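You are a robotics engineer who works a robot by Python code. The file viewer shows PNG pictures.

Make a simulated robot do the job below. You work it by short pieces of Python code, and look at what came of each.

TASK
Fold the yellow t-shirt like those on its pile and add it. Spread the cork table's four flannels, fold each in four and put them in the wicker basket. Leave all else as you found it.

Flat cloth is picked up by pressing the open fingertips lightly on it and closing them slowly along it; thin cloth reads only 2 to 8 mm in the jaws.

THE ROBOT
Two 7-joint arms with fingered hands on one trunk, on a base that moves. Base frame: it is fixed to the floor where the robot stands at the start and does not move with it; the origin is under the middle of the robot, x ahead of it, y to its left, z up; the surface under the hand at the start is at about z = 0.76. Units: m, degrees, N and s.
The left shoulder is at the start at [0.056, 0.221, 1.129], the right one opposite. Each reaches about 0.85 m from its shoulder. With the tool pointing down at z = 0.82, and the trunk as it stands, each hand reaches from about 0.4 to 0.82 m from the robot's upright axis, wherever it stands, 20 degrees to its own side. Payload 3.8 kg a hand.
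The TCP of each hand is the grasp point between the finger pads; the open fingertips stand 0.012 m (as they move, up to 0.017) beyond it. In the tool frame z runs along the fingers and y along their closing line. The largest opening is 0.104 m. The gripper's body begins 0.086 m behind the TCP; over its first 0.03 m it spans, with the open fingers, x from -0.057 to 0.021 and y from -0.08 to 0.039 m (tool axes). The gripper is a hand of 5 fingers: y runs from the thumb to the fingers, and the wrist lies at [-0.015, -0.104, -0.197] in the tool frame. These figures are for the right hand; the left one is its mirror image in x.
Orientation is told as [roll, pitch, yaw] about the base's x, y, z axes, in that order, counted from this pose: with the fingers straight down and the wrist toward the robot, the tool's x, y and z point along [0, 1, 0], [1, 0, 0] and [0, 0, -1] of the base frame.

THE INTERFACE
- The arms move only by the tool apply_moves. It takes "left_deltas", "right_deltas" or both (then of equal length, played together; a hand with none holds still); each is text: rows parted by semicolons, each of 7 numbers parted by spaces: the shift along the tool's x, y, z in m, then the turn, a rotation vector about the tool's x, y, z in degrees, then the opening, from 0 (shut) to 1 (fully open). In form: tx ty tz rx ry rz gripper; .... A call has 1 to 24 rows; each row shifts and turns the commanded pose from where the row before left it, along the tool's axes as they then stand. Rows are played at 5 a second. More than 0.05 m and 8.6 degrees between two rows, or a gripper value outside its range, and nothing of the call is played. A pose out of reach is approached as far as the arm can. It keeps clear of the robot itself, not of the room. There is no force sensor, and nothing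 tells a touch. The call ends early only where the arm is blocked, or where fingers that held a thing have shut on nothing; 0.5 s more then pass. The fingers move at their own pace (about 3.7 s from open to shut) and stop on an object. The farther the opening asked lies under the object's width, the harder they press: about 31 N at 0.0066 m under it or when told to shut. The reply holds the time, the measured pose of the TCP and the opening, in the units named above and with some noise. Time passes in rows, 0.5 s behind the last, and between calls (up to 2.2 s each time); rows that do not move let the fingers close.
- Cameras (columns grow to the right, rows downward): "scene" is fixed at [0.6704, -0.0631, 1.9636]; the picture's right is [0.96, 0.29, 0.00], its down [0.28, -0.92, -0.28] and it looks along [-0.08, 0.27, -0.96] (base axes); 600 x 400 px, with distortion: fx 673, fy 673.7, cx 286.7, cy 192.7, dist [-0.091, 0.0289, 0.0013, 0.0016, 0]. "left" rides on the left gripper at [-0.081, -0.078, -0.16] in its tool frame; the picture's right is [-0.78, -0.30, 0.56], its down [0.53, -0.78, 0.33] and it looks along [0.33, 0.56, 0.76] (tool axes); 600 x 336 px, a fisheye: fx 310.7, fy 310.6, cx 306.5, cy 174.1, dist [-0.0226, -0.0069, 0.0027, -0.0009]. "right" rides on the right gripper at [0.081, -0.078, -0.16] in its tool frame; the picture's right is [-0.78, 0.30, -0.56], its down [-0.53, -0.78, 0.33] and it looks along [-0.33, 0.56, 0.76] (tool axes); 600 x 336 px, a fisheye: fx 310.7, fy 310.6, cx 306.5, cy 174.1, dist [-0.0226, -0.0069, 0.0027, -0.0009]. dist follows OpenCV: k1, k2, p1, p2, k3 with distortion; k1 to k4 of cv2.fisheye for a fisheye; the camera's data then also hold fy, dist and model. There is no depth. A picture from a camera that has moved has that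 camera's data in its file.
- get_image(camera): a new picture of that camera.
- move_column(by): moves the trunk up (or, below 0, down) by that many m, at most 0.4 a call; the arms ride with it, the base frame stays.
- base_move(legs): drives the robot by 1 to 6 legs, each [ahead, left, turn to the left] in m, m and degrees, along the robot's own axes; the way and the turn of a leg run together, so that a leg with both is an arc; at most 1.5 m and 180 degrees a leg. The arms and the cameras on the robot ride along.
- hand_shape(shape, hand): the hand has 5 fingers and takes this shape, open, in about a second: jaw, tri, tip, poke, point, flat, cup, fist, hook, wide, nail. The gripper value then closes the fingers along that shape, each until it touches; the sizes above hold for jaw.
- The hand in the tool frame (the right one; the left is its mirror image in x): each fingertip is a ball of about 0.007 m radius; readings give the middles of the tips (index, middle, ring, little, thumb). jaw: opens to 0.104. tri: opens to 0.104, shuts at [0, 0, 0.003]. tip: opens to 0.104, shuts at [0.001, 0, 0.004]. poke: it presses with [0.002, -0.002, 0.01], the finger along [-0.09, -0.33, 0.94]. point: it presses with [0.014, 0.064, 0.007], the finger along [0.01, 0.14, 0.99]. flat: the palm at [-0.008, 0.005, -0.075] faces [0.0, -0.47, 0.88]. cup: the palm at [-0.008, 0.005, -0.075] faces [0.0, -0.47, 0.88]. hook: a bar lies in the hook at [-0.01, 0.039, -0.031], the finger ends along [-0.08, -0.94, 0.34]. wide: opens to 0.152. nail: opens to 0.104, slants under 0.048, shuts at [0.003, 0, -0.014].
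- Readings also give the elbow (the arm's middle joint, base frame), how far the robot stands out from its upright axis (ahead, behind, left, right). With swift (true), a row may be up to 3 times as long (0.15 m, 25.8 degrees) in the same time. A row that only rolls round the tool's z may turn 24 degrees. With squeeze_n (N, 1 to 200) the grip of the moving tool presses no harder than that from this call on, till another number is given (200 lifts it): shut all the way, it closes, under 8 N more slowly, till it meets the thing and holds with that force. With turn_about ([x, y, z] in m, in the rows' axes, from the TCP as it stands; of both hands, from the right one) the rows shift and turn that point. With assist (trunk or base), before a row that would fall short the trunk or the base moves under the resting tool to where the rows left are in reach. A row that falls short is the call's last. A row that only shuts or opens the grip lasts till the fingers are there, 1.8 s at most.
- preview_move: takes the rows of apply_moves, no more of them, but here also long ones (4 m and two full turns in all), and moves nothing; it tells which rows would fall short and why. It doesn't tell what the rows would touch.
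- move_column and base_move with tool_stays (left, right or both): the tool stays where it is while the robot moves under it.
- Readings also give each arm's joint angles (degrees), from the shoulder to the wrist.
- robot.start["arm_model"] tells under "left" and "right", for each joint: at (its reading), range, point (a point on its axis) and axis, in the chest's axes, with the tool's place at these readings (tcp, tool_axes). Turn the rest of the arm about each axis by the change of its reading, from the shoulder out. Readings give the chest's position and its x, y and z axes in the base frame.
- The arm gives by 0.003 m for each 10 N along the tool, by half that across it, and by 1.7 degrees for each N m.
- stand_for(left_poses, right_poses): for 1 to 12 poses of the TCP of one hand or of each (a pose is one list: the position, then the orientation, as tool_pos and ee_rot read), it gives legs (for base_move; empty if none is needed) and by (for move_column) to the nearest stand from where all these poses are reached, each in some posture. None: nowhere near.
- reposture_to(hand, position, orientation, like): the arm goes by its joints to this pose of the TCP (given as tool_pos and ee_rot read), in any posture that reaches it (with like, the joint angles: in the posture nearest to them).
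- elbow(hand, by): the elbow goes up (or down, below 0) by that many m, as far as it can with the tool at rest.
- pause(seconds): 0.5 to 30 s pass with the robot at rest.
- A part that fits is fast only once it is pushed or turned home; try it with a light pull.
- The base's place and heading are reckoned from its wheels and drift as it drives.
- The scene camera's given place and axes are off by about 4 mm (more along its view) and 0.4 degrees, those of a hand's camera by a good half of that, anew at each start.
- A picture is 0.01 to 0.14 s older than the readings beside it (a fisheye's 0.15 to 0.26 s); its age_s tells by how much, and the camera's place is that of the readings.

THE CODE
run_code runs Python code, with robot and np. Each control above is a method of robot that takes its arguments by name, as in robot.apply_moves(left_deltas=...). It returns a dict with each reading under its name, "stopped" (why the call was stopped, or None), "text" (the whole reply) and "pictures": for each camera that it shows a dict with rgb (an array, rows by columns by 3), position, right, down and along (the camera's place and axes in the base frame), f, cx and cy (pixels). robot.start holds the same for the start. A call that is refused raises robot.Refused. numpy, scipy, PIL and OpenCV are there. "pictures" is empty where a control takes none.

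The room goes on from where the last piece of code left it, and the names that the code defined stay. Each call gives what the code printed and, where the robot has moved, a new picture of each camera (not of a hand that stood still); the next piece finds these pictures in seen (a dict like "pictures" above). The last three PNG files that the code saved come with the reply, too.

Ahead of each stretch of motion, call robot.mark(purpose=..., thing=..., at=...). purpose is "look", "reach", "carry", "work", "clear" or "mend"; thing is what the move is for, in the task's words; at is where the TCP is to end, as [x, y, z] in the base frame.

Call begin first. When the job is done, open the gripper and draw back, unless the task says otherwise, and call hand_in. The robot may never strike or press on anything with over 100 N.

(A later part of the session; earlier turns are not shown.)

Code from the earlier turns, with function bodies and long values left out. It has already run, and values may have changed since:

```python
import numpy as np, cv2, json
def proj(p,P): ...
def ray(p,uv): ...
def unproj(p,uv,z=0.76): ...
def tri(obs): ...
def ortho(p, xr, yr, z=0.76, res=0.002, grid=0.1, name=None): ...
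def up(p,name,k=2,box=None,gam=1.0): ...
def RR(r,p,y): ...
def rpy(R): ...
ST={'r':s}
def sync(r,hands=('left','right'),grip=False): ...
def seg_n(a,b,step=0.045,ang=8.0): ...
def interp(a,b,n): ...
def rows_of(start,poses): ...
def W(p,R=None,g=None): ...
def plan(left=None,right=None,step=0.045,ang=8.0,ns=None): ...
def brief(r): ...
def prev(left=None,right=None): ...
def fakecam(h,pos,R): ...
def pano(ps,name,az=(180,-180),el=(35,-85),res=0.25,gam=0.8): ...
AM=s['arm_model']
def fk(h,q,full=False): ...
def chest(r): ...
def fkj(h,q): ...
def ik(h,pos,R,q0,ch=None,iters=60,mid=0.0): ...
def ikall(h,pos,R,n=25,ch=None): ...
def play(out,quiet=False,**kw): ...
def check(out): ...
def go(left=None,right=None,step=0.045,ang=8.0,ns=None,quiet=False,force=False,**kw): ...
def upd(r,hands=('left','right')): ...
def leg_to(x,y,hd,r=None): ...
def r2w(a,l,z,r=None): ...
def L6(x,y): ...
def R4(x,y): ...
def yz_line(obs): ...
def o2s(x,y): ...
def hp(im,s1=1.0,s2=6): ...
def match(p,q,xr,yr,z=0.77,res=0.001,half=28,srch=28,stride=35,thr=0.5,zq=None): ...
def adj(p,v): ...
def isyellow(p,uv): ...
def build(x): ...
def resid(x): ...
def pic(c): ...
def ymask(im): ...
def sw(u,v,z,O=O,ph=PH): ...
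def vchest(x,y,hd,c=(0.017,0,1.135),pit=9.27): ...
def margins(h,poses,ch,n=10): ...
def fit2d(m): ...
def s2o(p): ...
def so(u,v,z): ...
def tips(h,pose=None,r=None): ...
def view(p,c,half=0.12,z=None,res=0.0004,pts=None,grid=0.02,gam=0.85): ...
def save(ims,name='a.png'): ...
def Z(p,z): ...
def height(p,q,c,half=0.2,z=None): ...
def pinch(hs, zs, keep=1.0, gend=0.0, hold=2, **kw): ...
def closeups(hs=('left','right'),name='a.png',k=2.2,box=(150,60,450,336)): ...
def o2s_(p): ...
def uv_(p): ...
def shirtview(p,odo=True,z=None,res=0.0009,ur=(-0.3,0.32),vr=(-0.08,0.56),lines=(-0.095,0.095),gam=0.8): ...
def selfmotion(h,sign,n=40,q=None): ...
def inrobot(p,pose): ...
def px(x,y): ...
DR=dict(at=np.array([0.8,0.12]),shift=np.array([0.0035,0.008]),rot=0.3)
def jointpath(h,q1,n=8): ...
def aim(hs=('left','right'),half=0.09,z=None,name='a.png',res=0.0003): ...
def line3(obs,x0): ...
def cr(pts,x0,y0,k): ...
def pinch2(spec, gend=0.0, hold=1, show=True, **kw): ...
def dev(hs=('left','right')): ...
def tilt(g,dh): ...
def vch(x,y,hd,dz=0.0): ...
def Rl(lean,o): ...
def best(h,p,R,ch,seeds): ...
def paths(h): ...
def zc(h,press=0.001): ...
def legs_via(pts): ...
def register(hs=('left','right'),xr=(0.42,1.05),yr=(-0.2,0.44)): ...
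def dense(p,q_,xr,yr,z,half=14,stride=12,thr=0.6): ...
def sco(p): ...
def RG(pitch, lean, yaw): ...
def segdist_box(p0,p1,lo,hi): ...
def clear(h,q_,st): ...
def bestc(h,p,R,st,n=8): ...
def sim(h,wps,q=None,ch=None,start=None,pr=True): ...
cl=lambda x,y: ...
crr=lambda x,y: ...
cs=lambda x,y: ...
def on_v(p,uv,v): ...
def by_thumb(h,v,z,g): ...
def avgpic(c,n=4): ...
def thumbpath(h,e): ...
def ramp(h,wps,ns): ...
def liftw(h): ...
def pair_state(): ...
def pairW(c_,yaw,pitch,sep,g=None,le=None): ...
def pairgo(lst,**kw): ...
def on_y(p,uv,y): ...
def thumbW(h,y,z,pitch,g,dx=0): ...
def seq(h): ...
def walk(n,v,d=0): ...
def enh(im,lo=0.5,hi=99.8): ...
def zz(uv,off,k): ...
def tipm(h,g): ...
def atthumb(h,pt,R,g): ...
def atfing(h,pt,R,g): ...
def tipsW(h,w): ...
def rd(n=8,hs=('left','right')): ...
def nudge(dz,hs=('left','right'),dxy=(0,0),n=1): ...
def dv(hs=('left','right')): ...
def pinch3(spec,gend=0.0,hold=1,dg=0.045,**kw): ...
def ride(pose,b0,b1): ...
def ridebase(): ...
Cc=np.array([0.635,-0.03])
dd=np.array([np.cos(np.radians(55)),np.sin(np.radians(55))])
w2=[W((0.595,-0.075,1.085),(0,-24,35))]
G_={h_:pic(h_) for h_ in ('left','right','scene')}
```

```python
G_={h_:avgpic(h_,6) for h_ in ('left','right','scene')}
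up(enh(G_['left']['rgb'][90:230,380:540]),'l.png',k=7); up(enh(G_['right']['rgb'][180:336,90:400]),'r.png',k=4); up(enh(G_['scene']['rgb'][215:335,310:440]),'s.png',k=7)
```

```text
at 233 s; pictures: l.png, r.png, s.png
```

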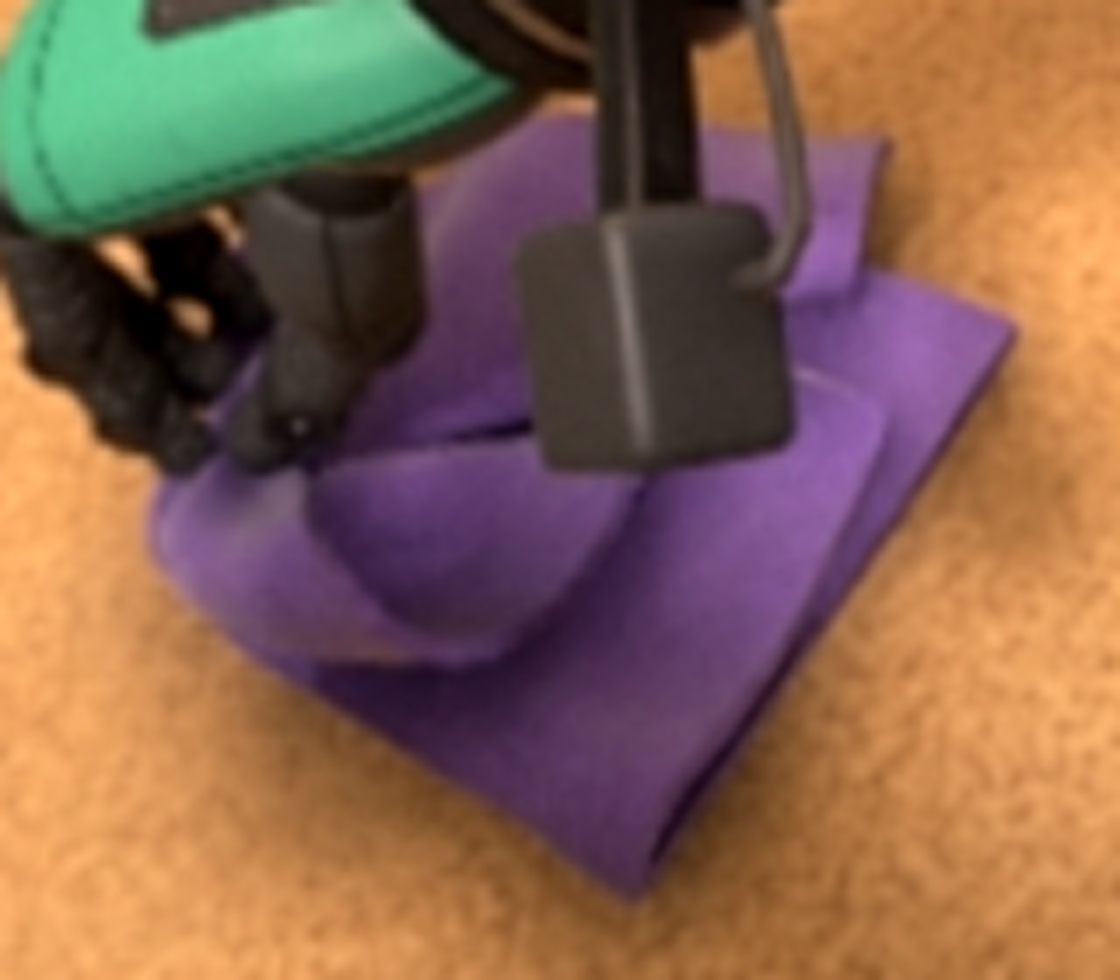

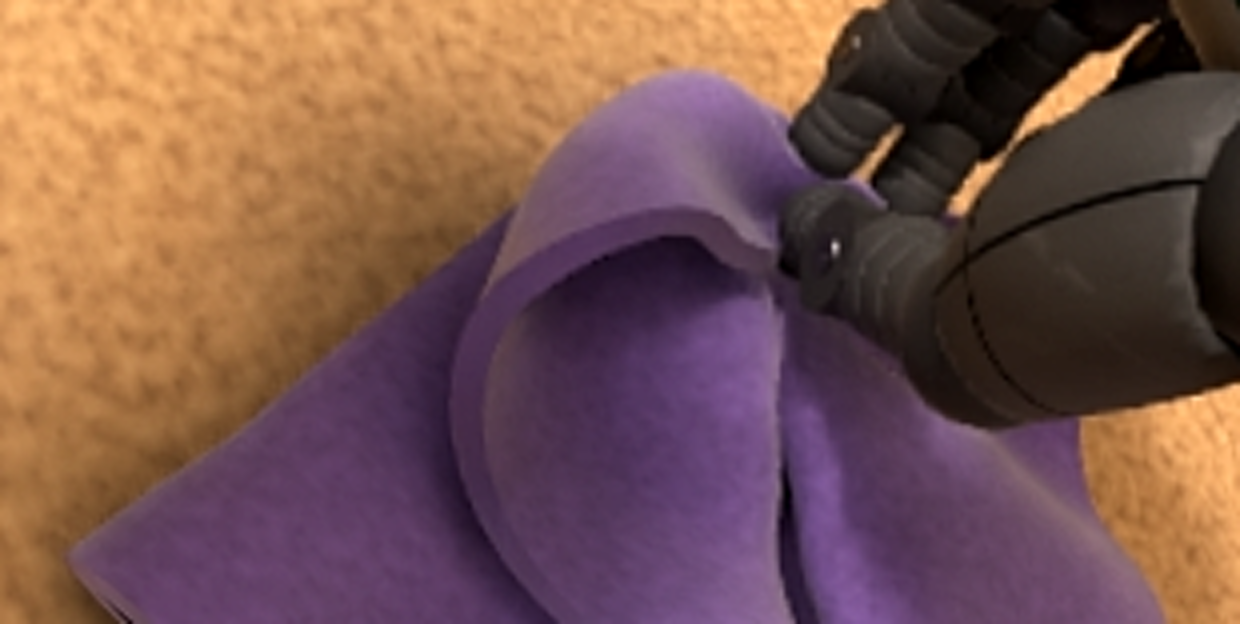

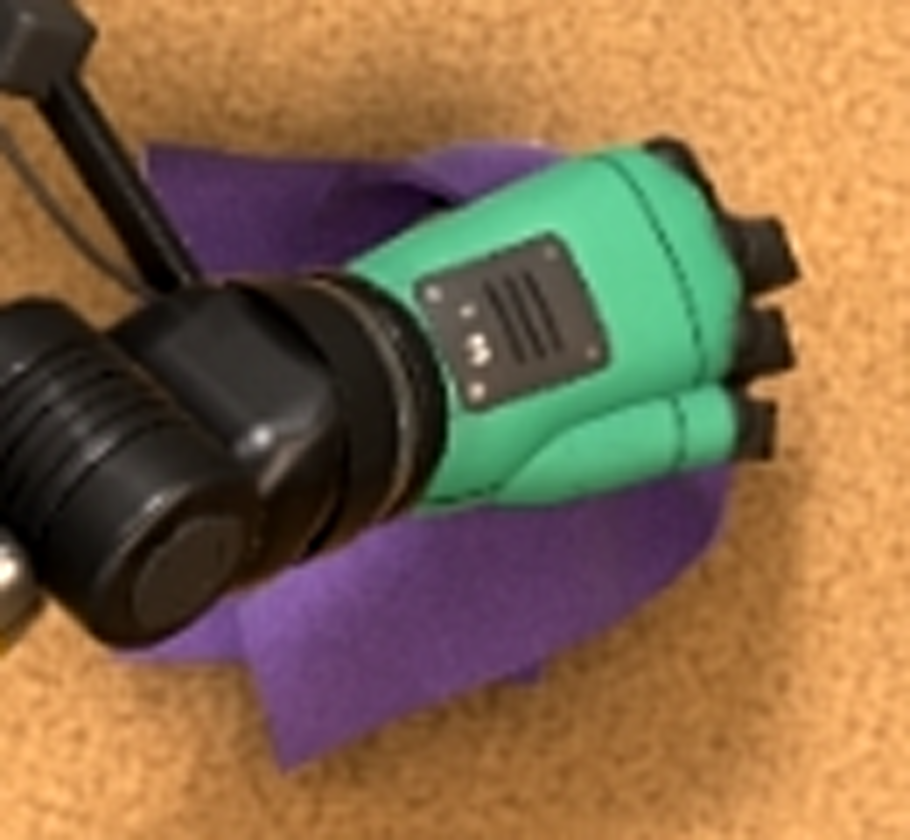

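```python
for nm,uv,z_ in (('a',(1017,325),0.768),('b',(630,900),0.772),('c',(888,140),0.785),('d',(885,410),0.775),('e',(150,530),0.79),('f',(860,290),0.775),('g',(500,660),0.79)):
    print(nm,unproj(G_['left'],zz(uv,(380,90),7),z_)[0].round(3))
print(tri([(G_['left'],zz((888,140),(380,90),7)),(sco(G_['scene']),zz((285,772),(310,215),7))]))
print(tri([(G_['left'],zz((630,900),(380,90),7)),(sco(G_['scene']),zz((148,147),(310,215),7))]))
print(unproj(sco(G_['scene']),zz((538,683),(310,215),7),0.768))
save([enh(ortho(G_['left'],(0.6,0.9),(0.03,0.33),z=0.772,res=0.0005,grid=0.05)),enh(ortho(sco(G_['scene']),(0.6,0.9),(0.03,0.33),z=0.772,res=0.0005,grid=0.05))],'a.png')
```

```text
a [0.713 0.102 0.768]
b [0.682 0.232 0.772]
c [0.753 0.094 0.785]
d [0.717 0.136 0.775]
e [0.802 0.254 0.79 ]
f [0.74  0.12  0.775]
g [0.725 0.223 0.79 ]
(array([0.75619853, 0.09073584, 0.77986318]), [array([0.3, 0. ]), array([ 0.2, -0. ])])
(array([0.67862727, 0.23320839, 0.77914278]), [array([0.1, 0. ]), array([0.1, 0. ])])
[[0.81176483 0.13227667 0.768     ]]
at 233 s; pictures: a.png
```

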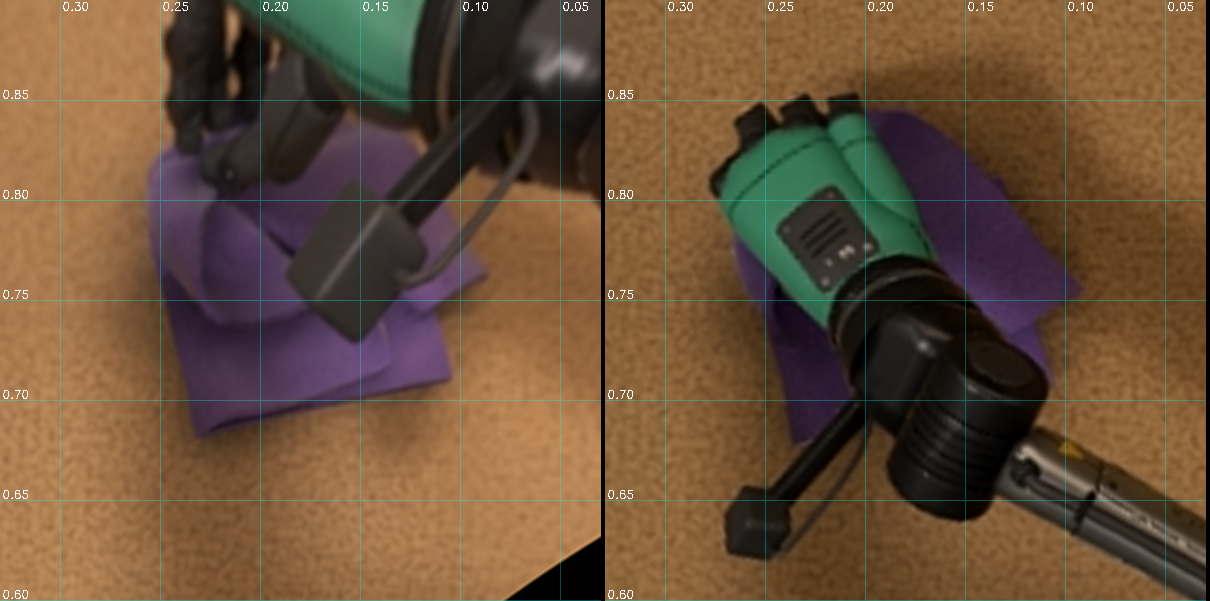

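```python
wr=[W((0.83,0.17,0.84),(0,-20,35)),W((0.865,0.04,0.835),(0,-22,25))]
wl=[W((0.655,0.30,0.92),(0,-10,-15),0.55),W((0.68,0.235,0.87),(0,-6,-20),0.55)]
sim('right',wr); sim('left',wl)
robot.mark(purpose='mend',thing='purple flannel',at=[0.865,0.04,0.835])
go(left=wl,right=wr,ns=[3,5])
G_={h_:avgpic(h_) for h_ in ('left','right','scene')}
save([enh(ortho(G_['left'],(0.62,0.95),(-0.03,0.30),z=0.772,res=0.0005,grid=0.05)),enh(ortho(sco(G_['scene']),(0.62,0.95),(-0.03,0.30),z=0.772,res=0.0005,grid=0.05))],'a.png')
up(G_['left'],'l.png',gam=0.8); up(G_['right'],'r.png',gam=0.8)
```

```text
right [0.83 0.17 0.84] [ 86   8 -65  63  34 -48  34] err 0.000 marg 25 elbow [ 0.52 -0.21  0.95] ymax -0.18
   right [0.865 0.04  0.835] [ 80  25 -62  77  29 -50  40] err 0.000 marg 37 elbow [ 0.51 -0.3   0.93] ymax -0.24
   left [0.655 0.3   0.92 ] [ 98  69 -72 108  80 -55  14] err 0.000 marg 35 elbow [0.23 0.47 1.03] ymax 0.47
   left [0.68  0.235 0.87 ] [ 96  58 -75 104  75 -55  16] err 0.000 marg 37 elbow [0.28 0.45 1.02] ymax 0.46
t 235.6 stopped: None | base [0.1122, -0.0536, 11.6] trunk [-0.131, 0.326]
  left [0.6799, 0.236, 0.8697] [-0.2, -6.2, -20.2] w 0.0571 q [95.7, 58.2, -75.2, 104.0, 75.5, -55.3, 15.9]
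  right [0.8641, 0.0411, 0.8357] [-0.3, -22.0, 25.2] w 0.0051 q [79.8, 25.1, -60.6, 77.9, 28.7, -51.2, 39.7]
at 236 s; pictures: scene, right, left, a.png, l.png, r.png
```

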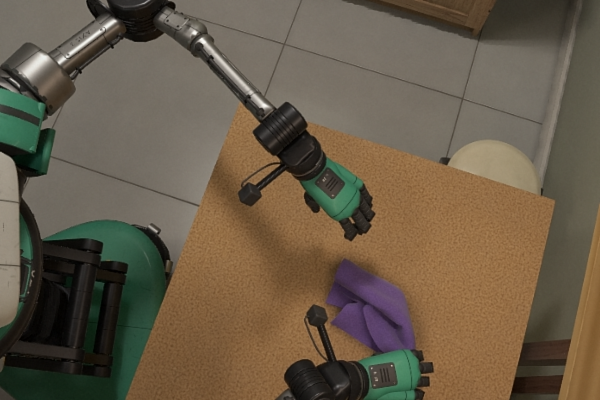

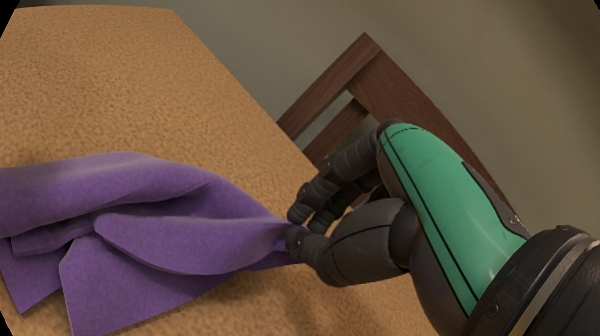

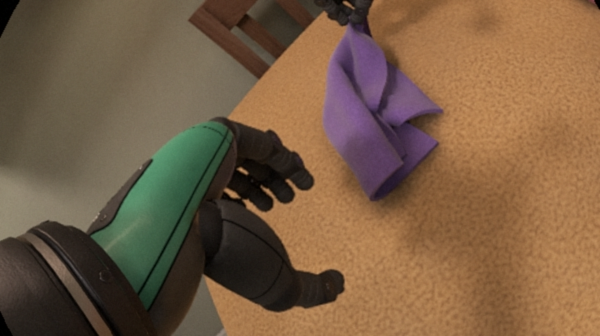

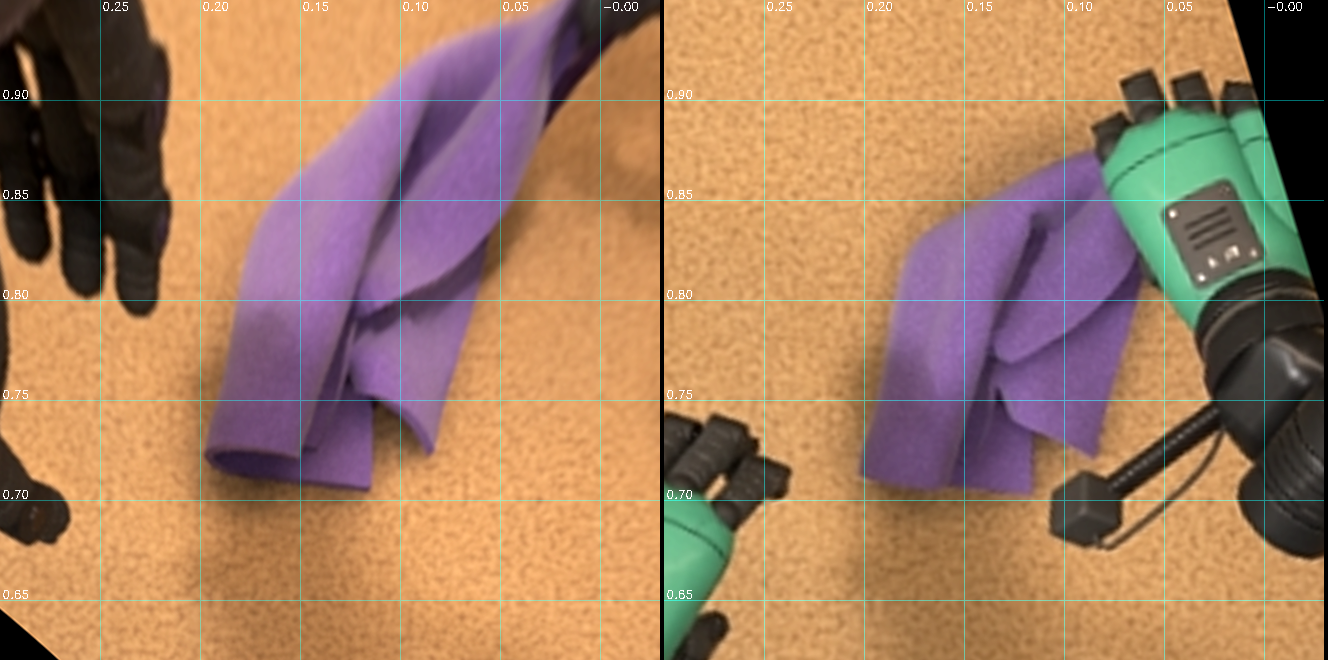

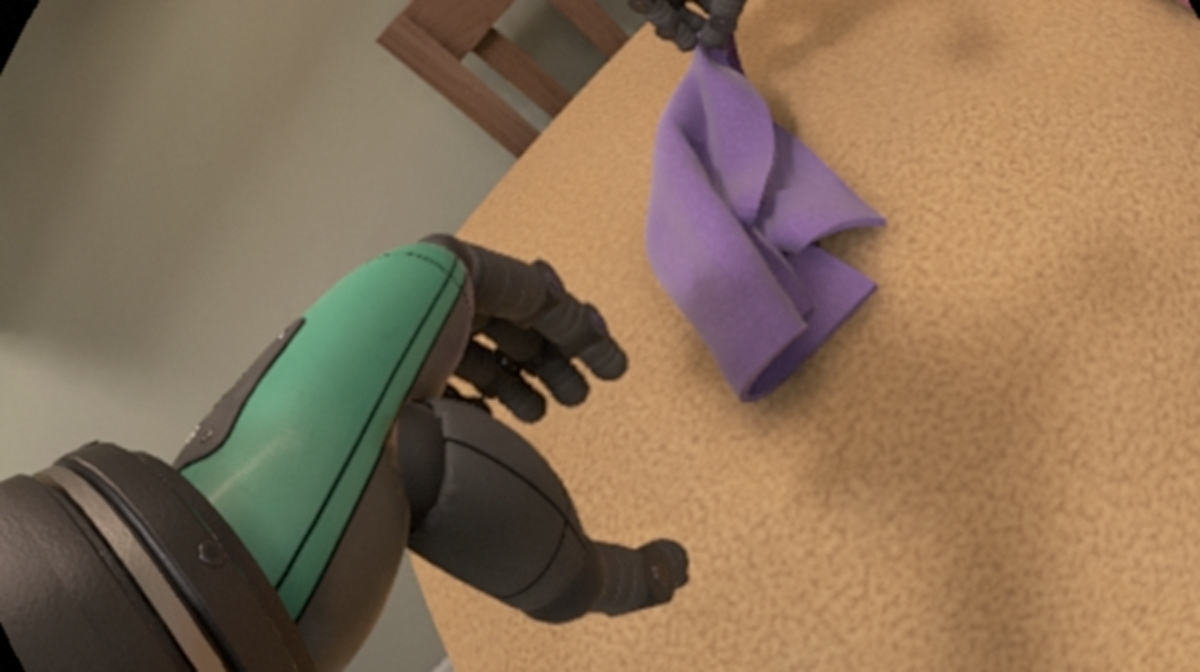

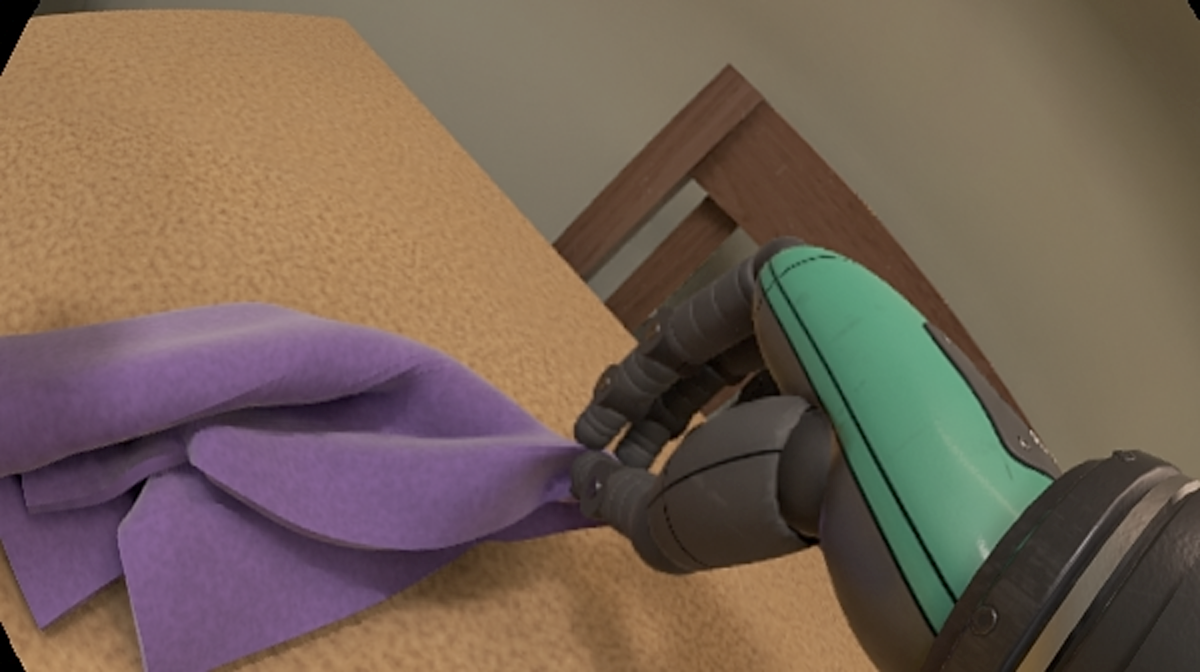

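```python
up(enh(G_['left']['rgb'][10:210,310:455]),'l.png',k=6,gam=0.85); up(enh(G_['right']['rgb'][140:336,0:330]),'r.png',k=4,gam=0.85); up(enh(G_['scene']['rgb'][250:365,315:430]),'s.png',k=8,gam=0.85)
```

```text
at 236 s; pictures: l.png, r.png, s.png
```

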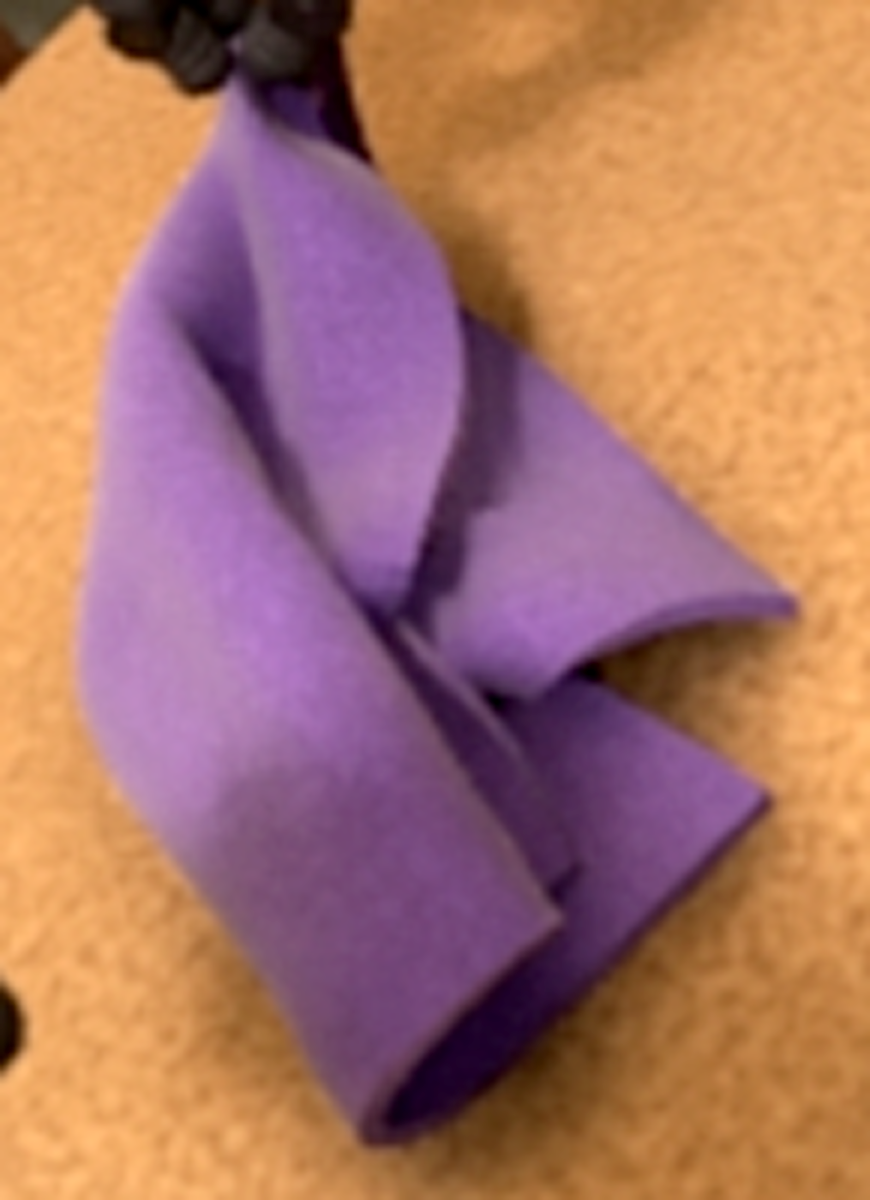

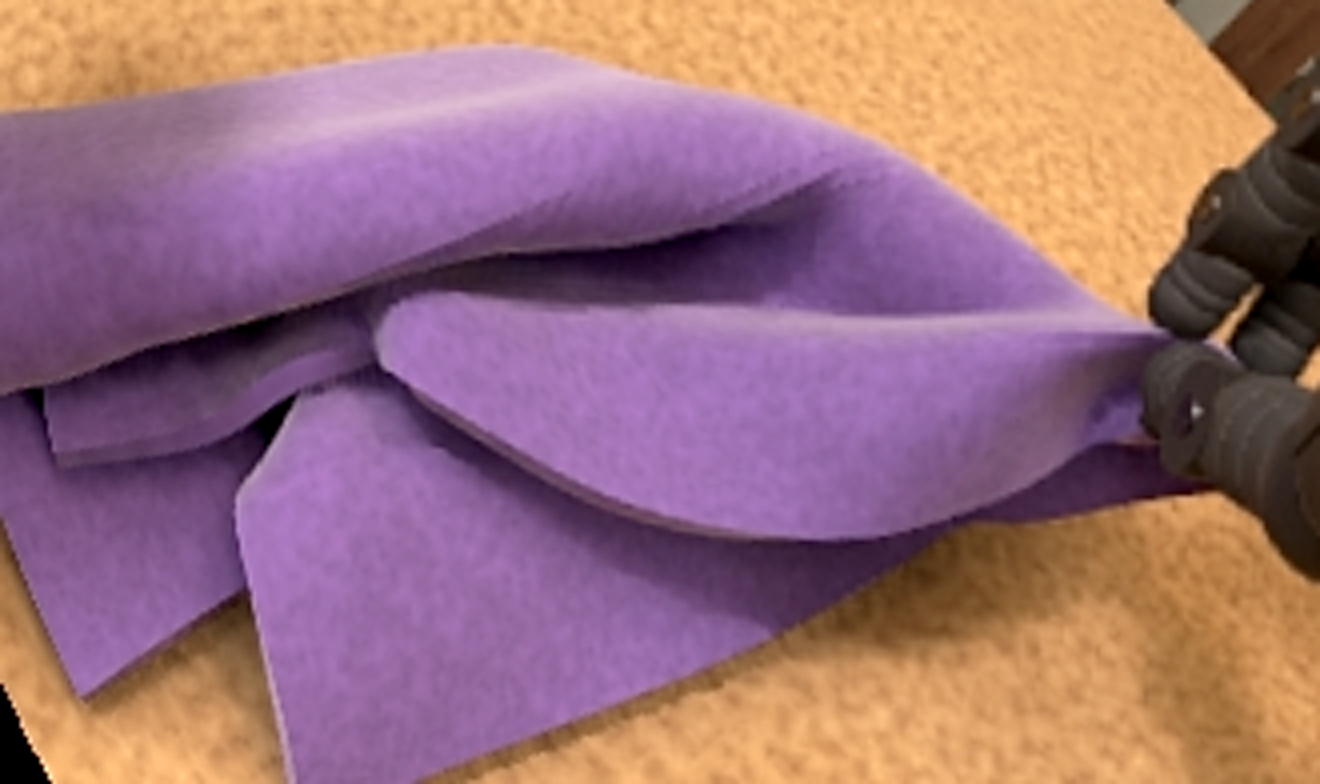

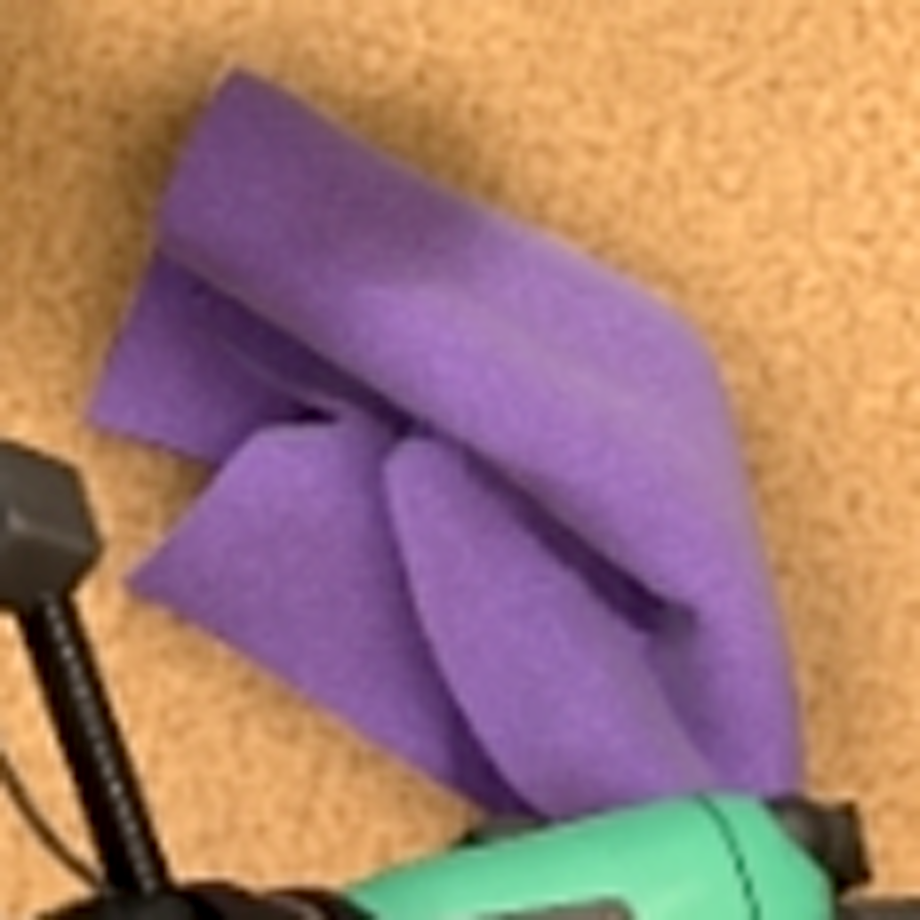

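```python
def Rzy(zdir,ydir):
    z_=np.array(zdir,float); z_/=np.linalg.norm(z_); y_=np.array(ydir,float); y_-=z_*(y_@z_); y_/=np.linalg.norm(y_)
    return np.column_stack([np.cross(y_,z_),y_,z_])
def HS(yaw,down,roll=90):   # fingers along yaw, tipped down; roll 0: fingers on top, 90: fingers to the left
    a_,d_=np.radians(yaw),np.radians(down); z_=np.array([np.cos(a_)*np.cos(d_),np.sin(a_)*np.cos(d_),-np.sin(d_)])
    l_=np.array([-np.sin(a_),np.cos(a_),0]); u_=np.cross(z_,l_); r_=np.radians(roll)
    return Rzy(z_,u_*np.cos(r_)+l_*np.sin(r_))
wr=[W((0.82,0.05,0.93),(0,-24,15)),W((0.73,0.085,1.03),(0,-25,0))]
sim('right',wr)
wl=[W((0.65,0.26,0.90),HS(-25,60,20),0.55),W((0.62,0.24,0.90),HS(-30,40,50),0.55),W((0.61,0.16,0.87),HS(-30,25,85),0.5),W((0.68,0.115,0.84),HS(-30,25,85),0.4),W((0.70,0.22,0.9),HS(-25,45,45),0.0),W((0.73,0.27,1.03),(0,-25,-15),0.0)]
sim('left',wl);
```

```text
right [0.82 0.05 0.93] [ 85  24 -58  91  22 -73  52] err 0.000 marg 41 elbow [ 0.52 -0.29  0.95] ymax -0.29
   right [0.73  0.085 1.03 ] [  96   10  -59   95   16 -105   64] err 0.000 marg 10 elbow [ 0.53 -0.22  1.01] ymax -0.22
   left [0.65 0.26 0.9 ] [ 85  78 -72 124  47 -32  54] err 0.000 marg 20 elbow [0.18 0.48 1.02] ymax 0.48
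   left [0.62 0.24 0.9 ] [ 68  83 -67 137  -2 -40 122] err 0.000 marg 6 elbow [0.15 0.48 1.01] ymax 0.48
   left [0.61 0.16 0.87] [ 59  61 -68 141 -10 -74 152] err 0.000 marg 2 elbow [0.22 0.45 0.93] ymax 0.47
   left [0.68  0.115 0.84 ] [ 62  44 -71 124 -13 -73 149] err 0.000 marg 11 elbow [0.29 0.4  0.89] ymax 0.42
   left [0.7  0.22 0.9 ] [ 81  65 -74 123   9 -48 107] err 0.000 marg 18 elbow [0.24 0.46 0.98] ymax 0.46
   left [0.73 0.27 1.03] [114  60 -80  98  81 -46  17] err 0.000 marg 23 elbow [0.27 0.45 1.07] ymax 0.46
at 236 s; pictures: none, as the robot has not moved
```

```python
wr=[W((0.82,0.05,0.93),(0,-26,15)),W((0.745,0.085,1.03),(0,-30,2))]
wl=[W((0.68,0.25,0.87),HS(-22,70,10),0.5),W((0.67,0.25,0.87),HS(-25,55,25),0.5)]
sim('left',wl)
robot.mark(purpose='mend',thing='purple flannel',at=[0.745,0.085,1.03])
go(left=wl,right=wr,ns=[4,5])
G_={h_:avgpic(h_) for h_ in ('left','right','scene')}
up(G_['left'],'l.png',gam=0.8); up(G_['right'],'r.png',gam=0.8); up(enh(G_['scene']['rgb'][220:400,230:450]),'s.png',k=4,gam=0.85)
```

```text
left [0.68 0.25 0.87] [ 89  67 -74 113  60 -40  34] err 0.000 marg 30 elbow [0.23 0.46 1.01] ymax 0.46
   left [0.67 0.25 0.87] [ 75  74 -69 122  25 -31  74] err 0.000 marg 22 elbow [0.2  0.47 0.99] ymax 0.47
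t 237.9 stopped: None | base [0.1122, -0.0536, 11.5] trunk [-0.131, 0.326]
  left [0.6695, 0.2506, 0.8698] [-16.8, -31.3, 4.9] w 0.0517 q [73.7, 73.6, -67.0, 121.9, 25.3, -30.9, 73.5]
  right [0.7435, 0.086, 1.0305] [0.1, -30.1, 2.1] w 0.0051 q [94.6, 12.2, -60.0, 96.9, 12.0, -99.7, 63.4]
at 238 s; pictures: scene, right, left, l.png, r.png, s.png
```

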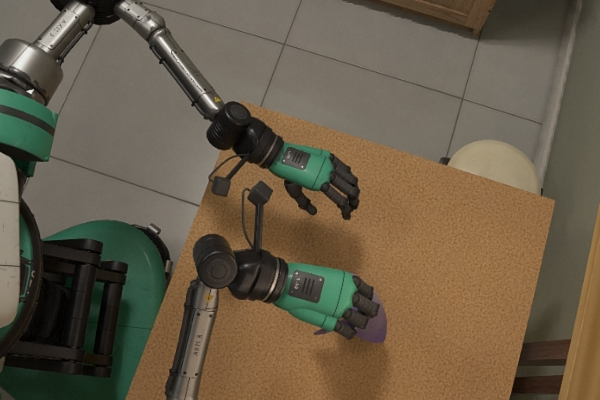

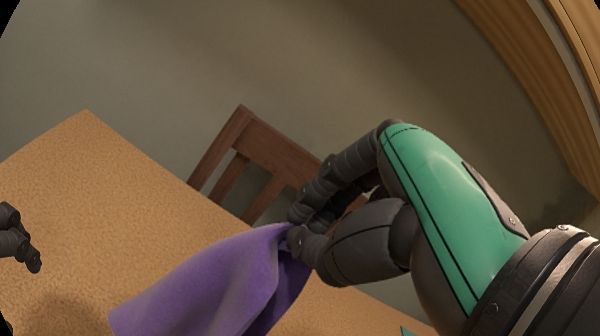

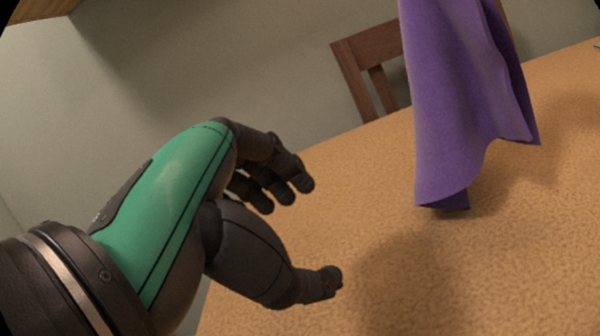

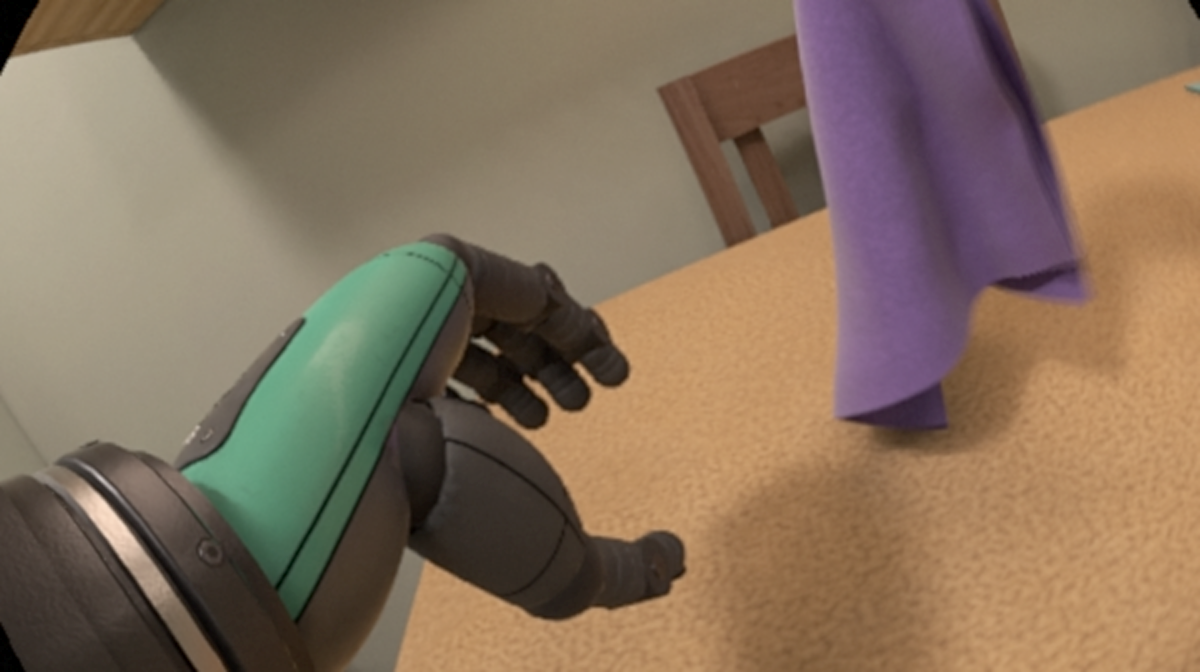

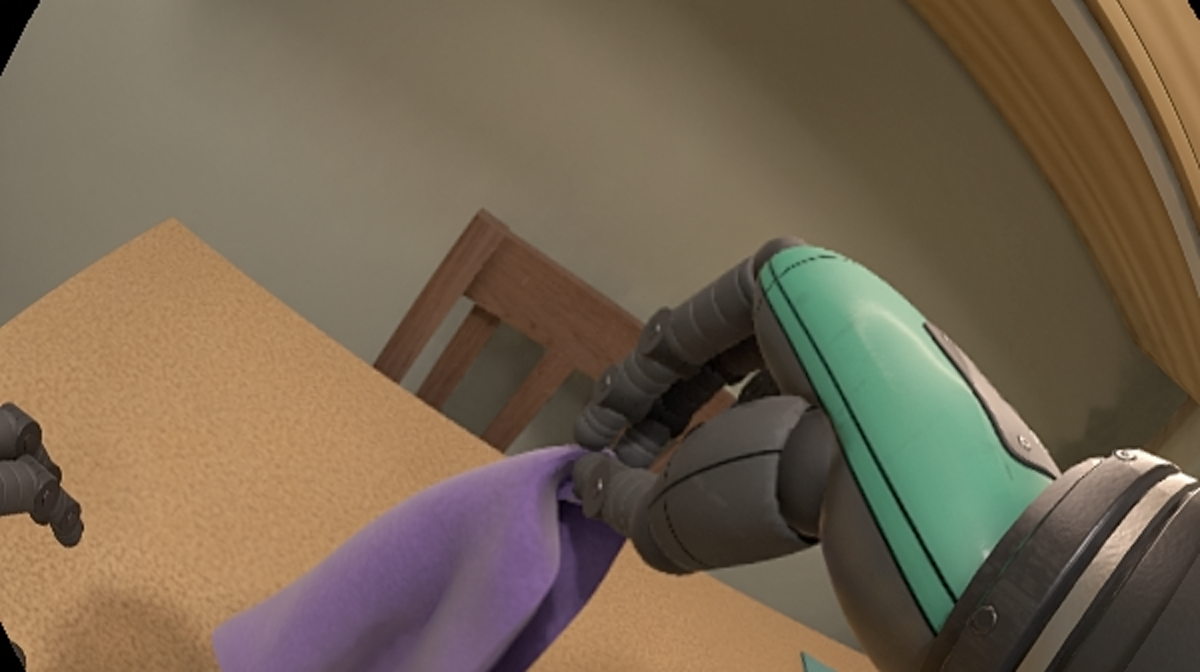

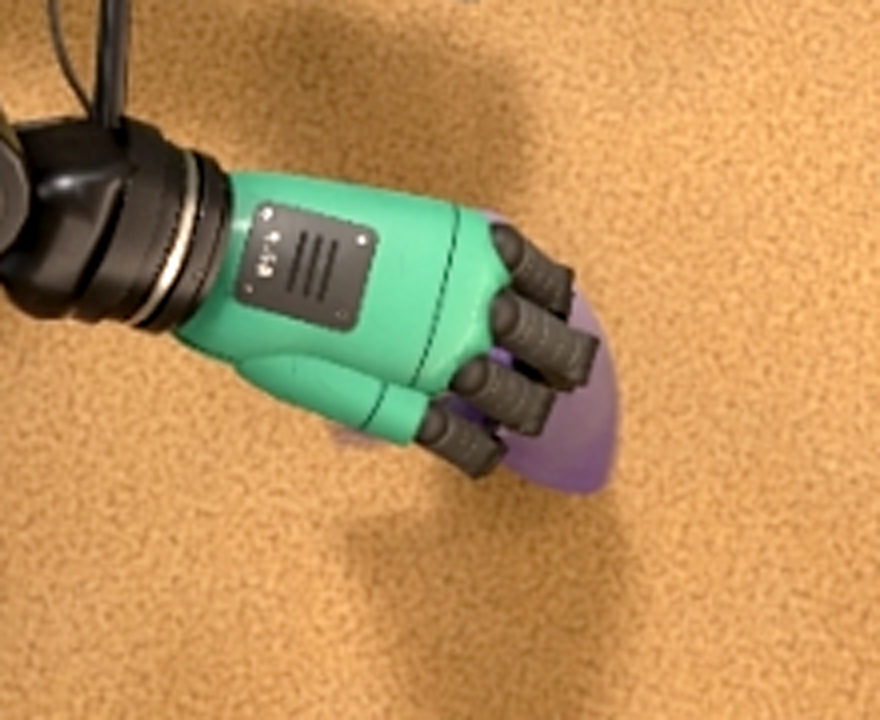

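```python
G_={h_:avgpic(h_,3) for h_ in ('left','right','scene')}
up(enh(G_['left']['rgb'][0:230,390:570]),'l.png',k=5,gam=0.8); up(enh(G_['right']['rgb'][200:336,90:350]),'r.png',k=4,gam=0.8); up(enh(G_['scene']['rgb'][260:370,290:410]),'s.png',k=7,gam=0.85)
```

```text
at 241 s; pictures: l.png, r.png, s.png
```

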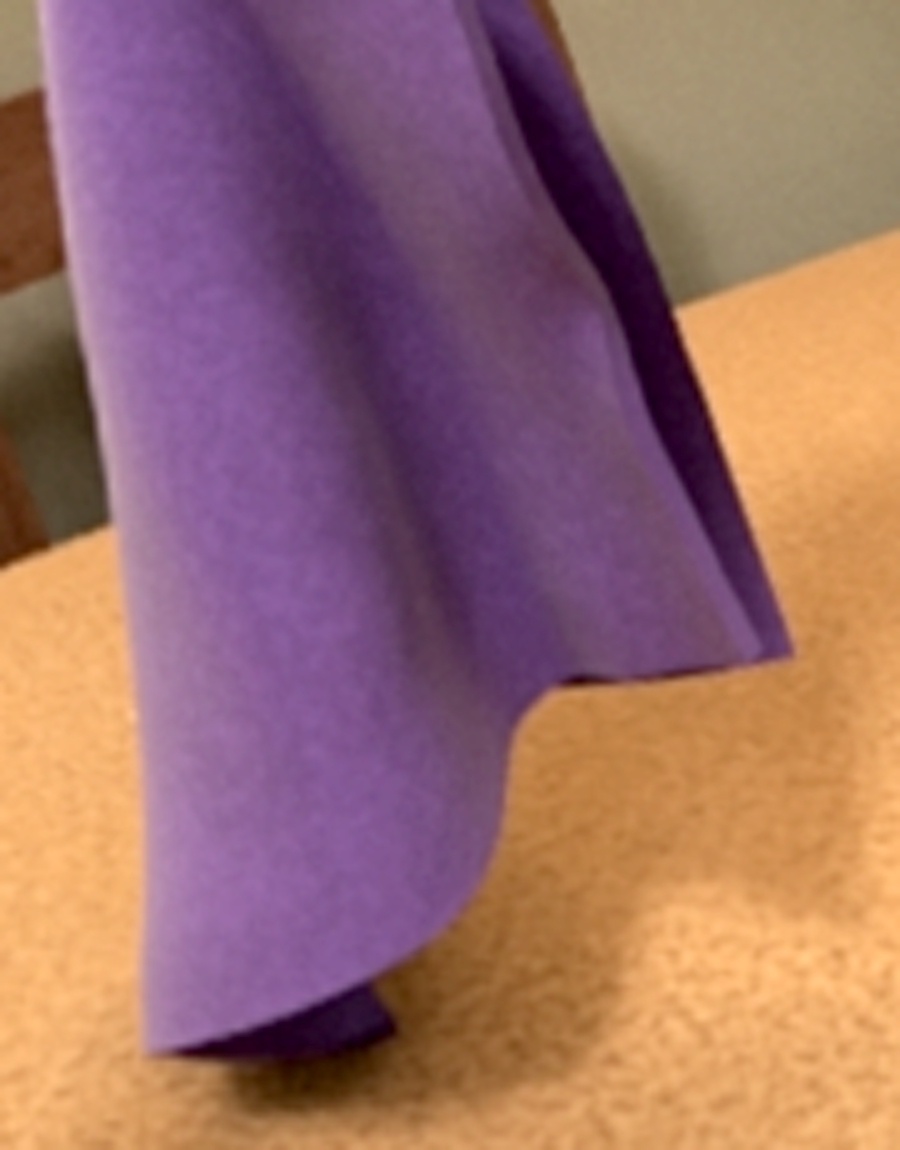

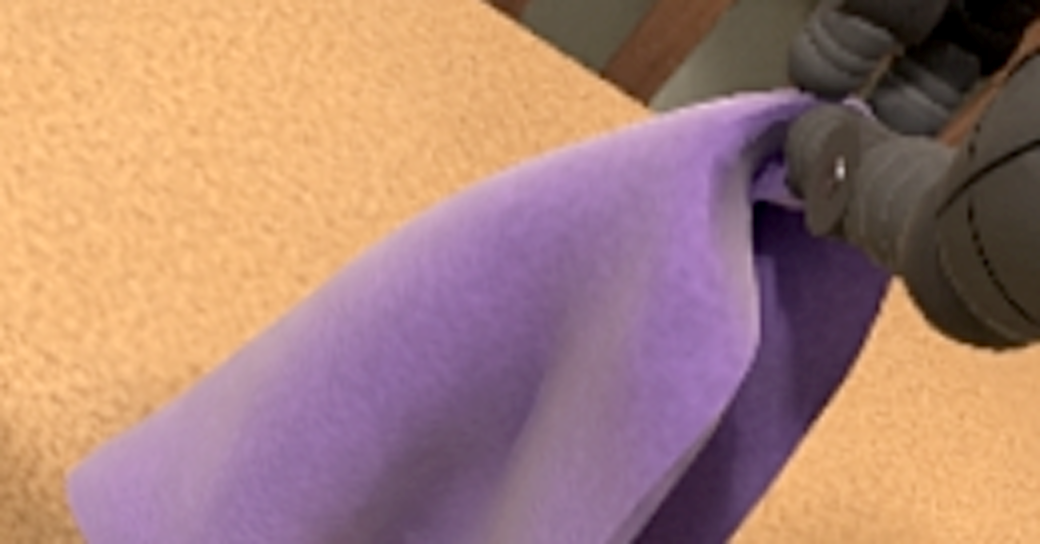

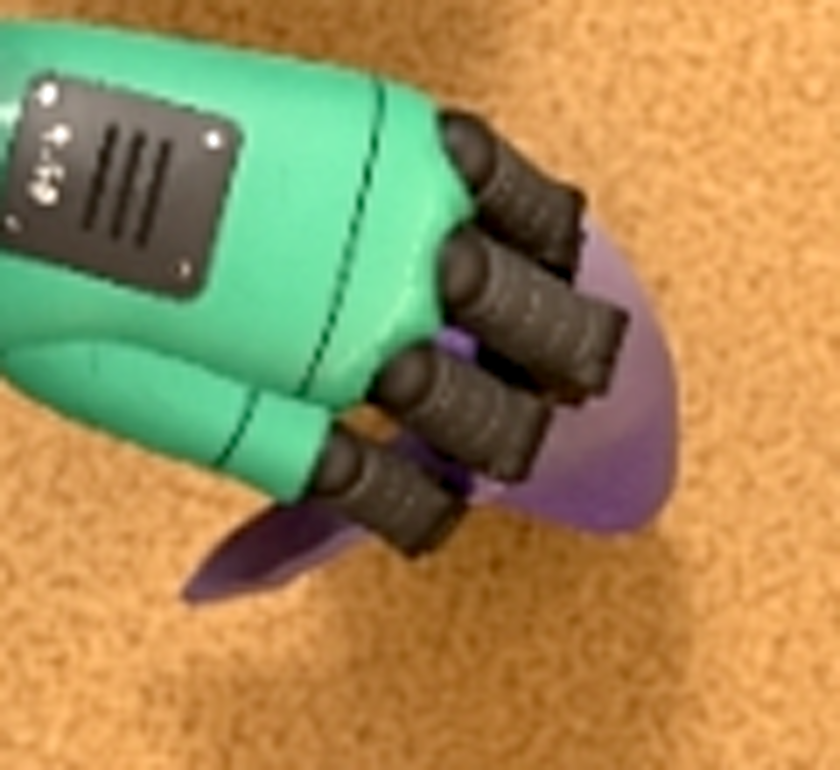

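```python
print('c',tri([(G_['left'],zz((795,657),(390,0),5)),(sco(G_['scene']),zz((182,598),(290,260),7))]))
for z_ in (0.77,0.785): print('a',unproj(G_['left'],zz((398,1030),(390,0),5),z_)[0].round(3))
print('left low',tri([(G_['left'],zz((143,1050),(390,0),5)),(G_['right'],zz((68,480),(90,200),4))]))
for z_ in (0.84,0.86,0.88): print('d',unproj(G_['left'],zz((760,655),(390,0),5),z_)[0].round(3))
G2={h_:pic(h_) for h_ in ('left','scene')}
save([enh(cv2.resize(G2['left']['rgb'][0:230,390:570],None,fx=3,fy=3)),enh(cv2.resize(G2['scene']['rgb'][260:370,290:410],None,fx=6,fy=6))],'a.png')
```

```text
c (array([0.70692857, 0.03564644, 0.83484675]), [array([0.5, 0. ]), array([ 0.3, -0.1])])
a [0.741 0.118 0.77 ]
a [0.725 0.124 0.785]
left low (array([0.73525599, 0.16826747, 0.79632115]), [array([ 2.4, -0.4]), array([-1.5, -1.5])])
d [0.706 0.046 0.84 ]
d [0.678 0.069 0.86 ]
d [0.65  0.092 0.88 ]
at 243 s; pictures: a.png
```

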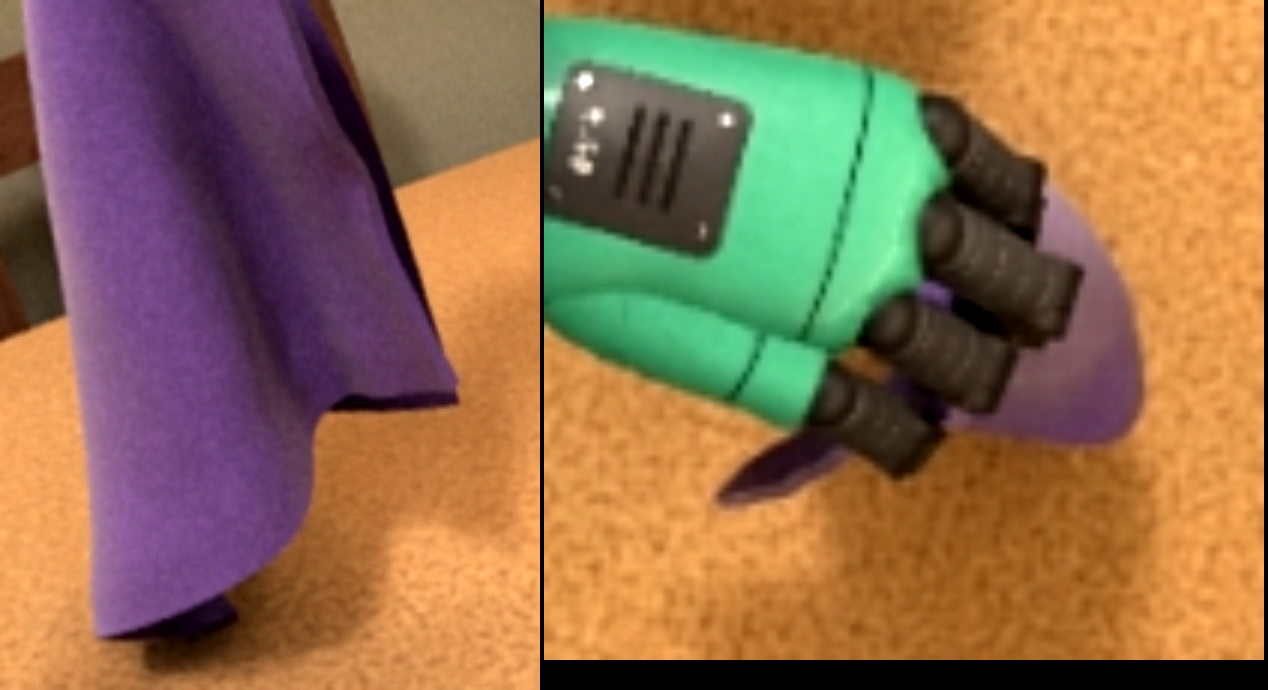

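```python
for yw,P_ in ((-50,(0.74,-0.04,1.025)),(-60,(0.74,-0.06,1.025))):
    wr=[W(P_,(0,-25,yw))]; sim('right',wr)
    w_=wr[0]; print(' cam',(w_[0]+w_[1]@np.array([0.081,-0.078,-0.16])).round(3),'wrist',(w_[0]+w_[1]@np.array([-0.015,-0.104,-0.197])).round(3))
wl=[W((0.62,0.06,0.87),HS(-25,30,60),0.4),W((0.69,-0.02,0.86),HS(-20,20,70),0.35)]
sim('left',wl)
for w_ in wl: print(' cam',(w_[0]+w_[1]@np.array([-0.081,-0.078,-0.16])).round(3),'wrist',(w_[0]+w_[1]@np.array([0.015,-0.104,-0.197])).round(3))
print(AM['left']['range'],AM['right']['range'])
```

```text
right [ 0.74  -0.04   1.025] [ 137   10 -111   79   69 -115  114] err 0.000 marg 0 elbow [ 0.5  -0.22  1.18] ymax -0.22
 cam [0.713 0.118 1.137] wrist [0.614 0.086 1.16 ]
   right [ 0.74  -0.06   1.025] [ 142    5 -120   73   80 -115  118] err 0.000 marg 0 elbow [ 0.48 -0.2   1.2 ] ymax -0.20
 cam [0.741 0.1   1.137] wrist [0.638 0.086 1.16 ]
   left [0.62 0.06 0.87] [ 50  37 -68 134 -31 -80 121] err 0.000 marg 8 elbow [0.27 0.36 0.84] ymax 0.47
   left [ 0.69 -0.02  0.86] [ 52  11 -70 107 -44 -83 135] err 0.000 marg 18 elbow [0.32 0.25 0.81] ymax 0.33
 cam [0.463 0.014 0.977] wrist [0.401 0.071 0.912]
 cam [ 0.53  -0.069  0.961] wrist [ 0.468 -0.038  0.881]
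[[-66.0, 170.0], [-23.0, 147.0], [-147.0, 147.0], [2.0, 144.0], [-164.0, 164.0], [-115.0, 115.0], [-172.0, 172.0]] [[-66.0, 170.0], [-23.0, 147.0], [-147.0, 147.0], [2.0, 144.0], [-164.0, 164.0], [-115.0, 115.0], [-172.0, 172.0]]
at 243 s; pictures: none, as the robot has not moved
```

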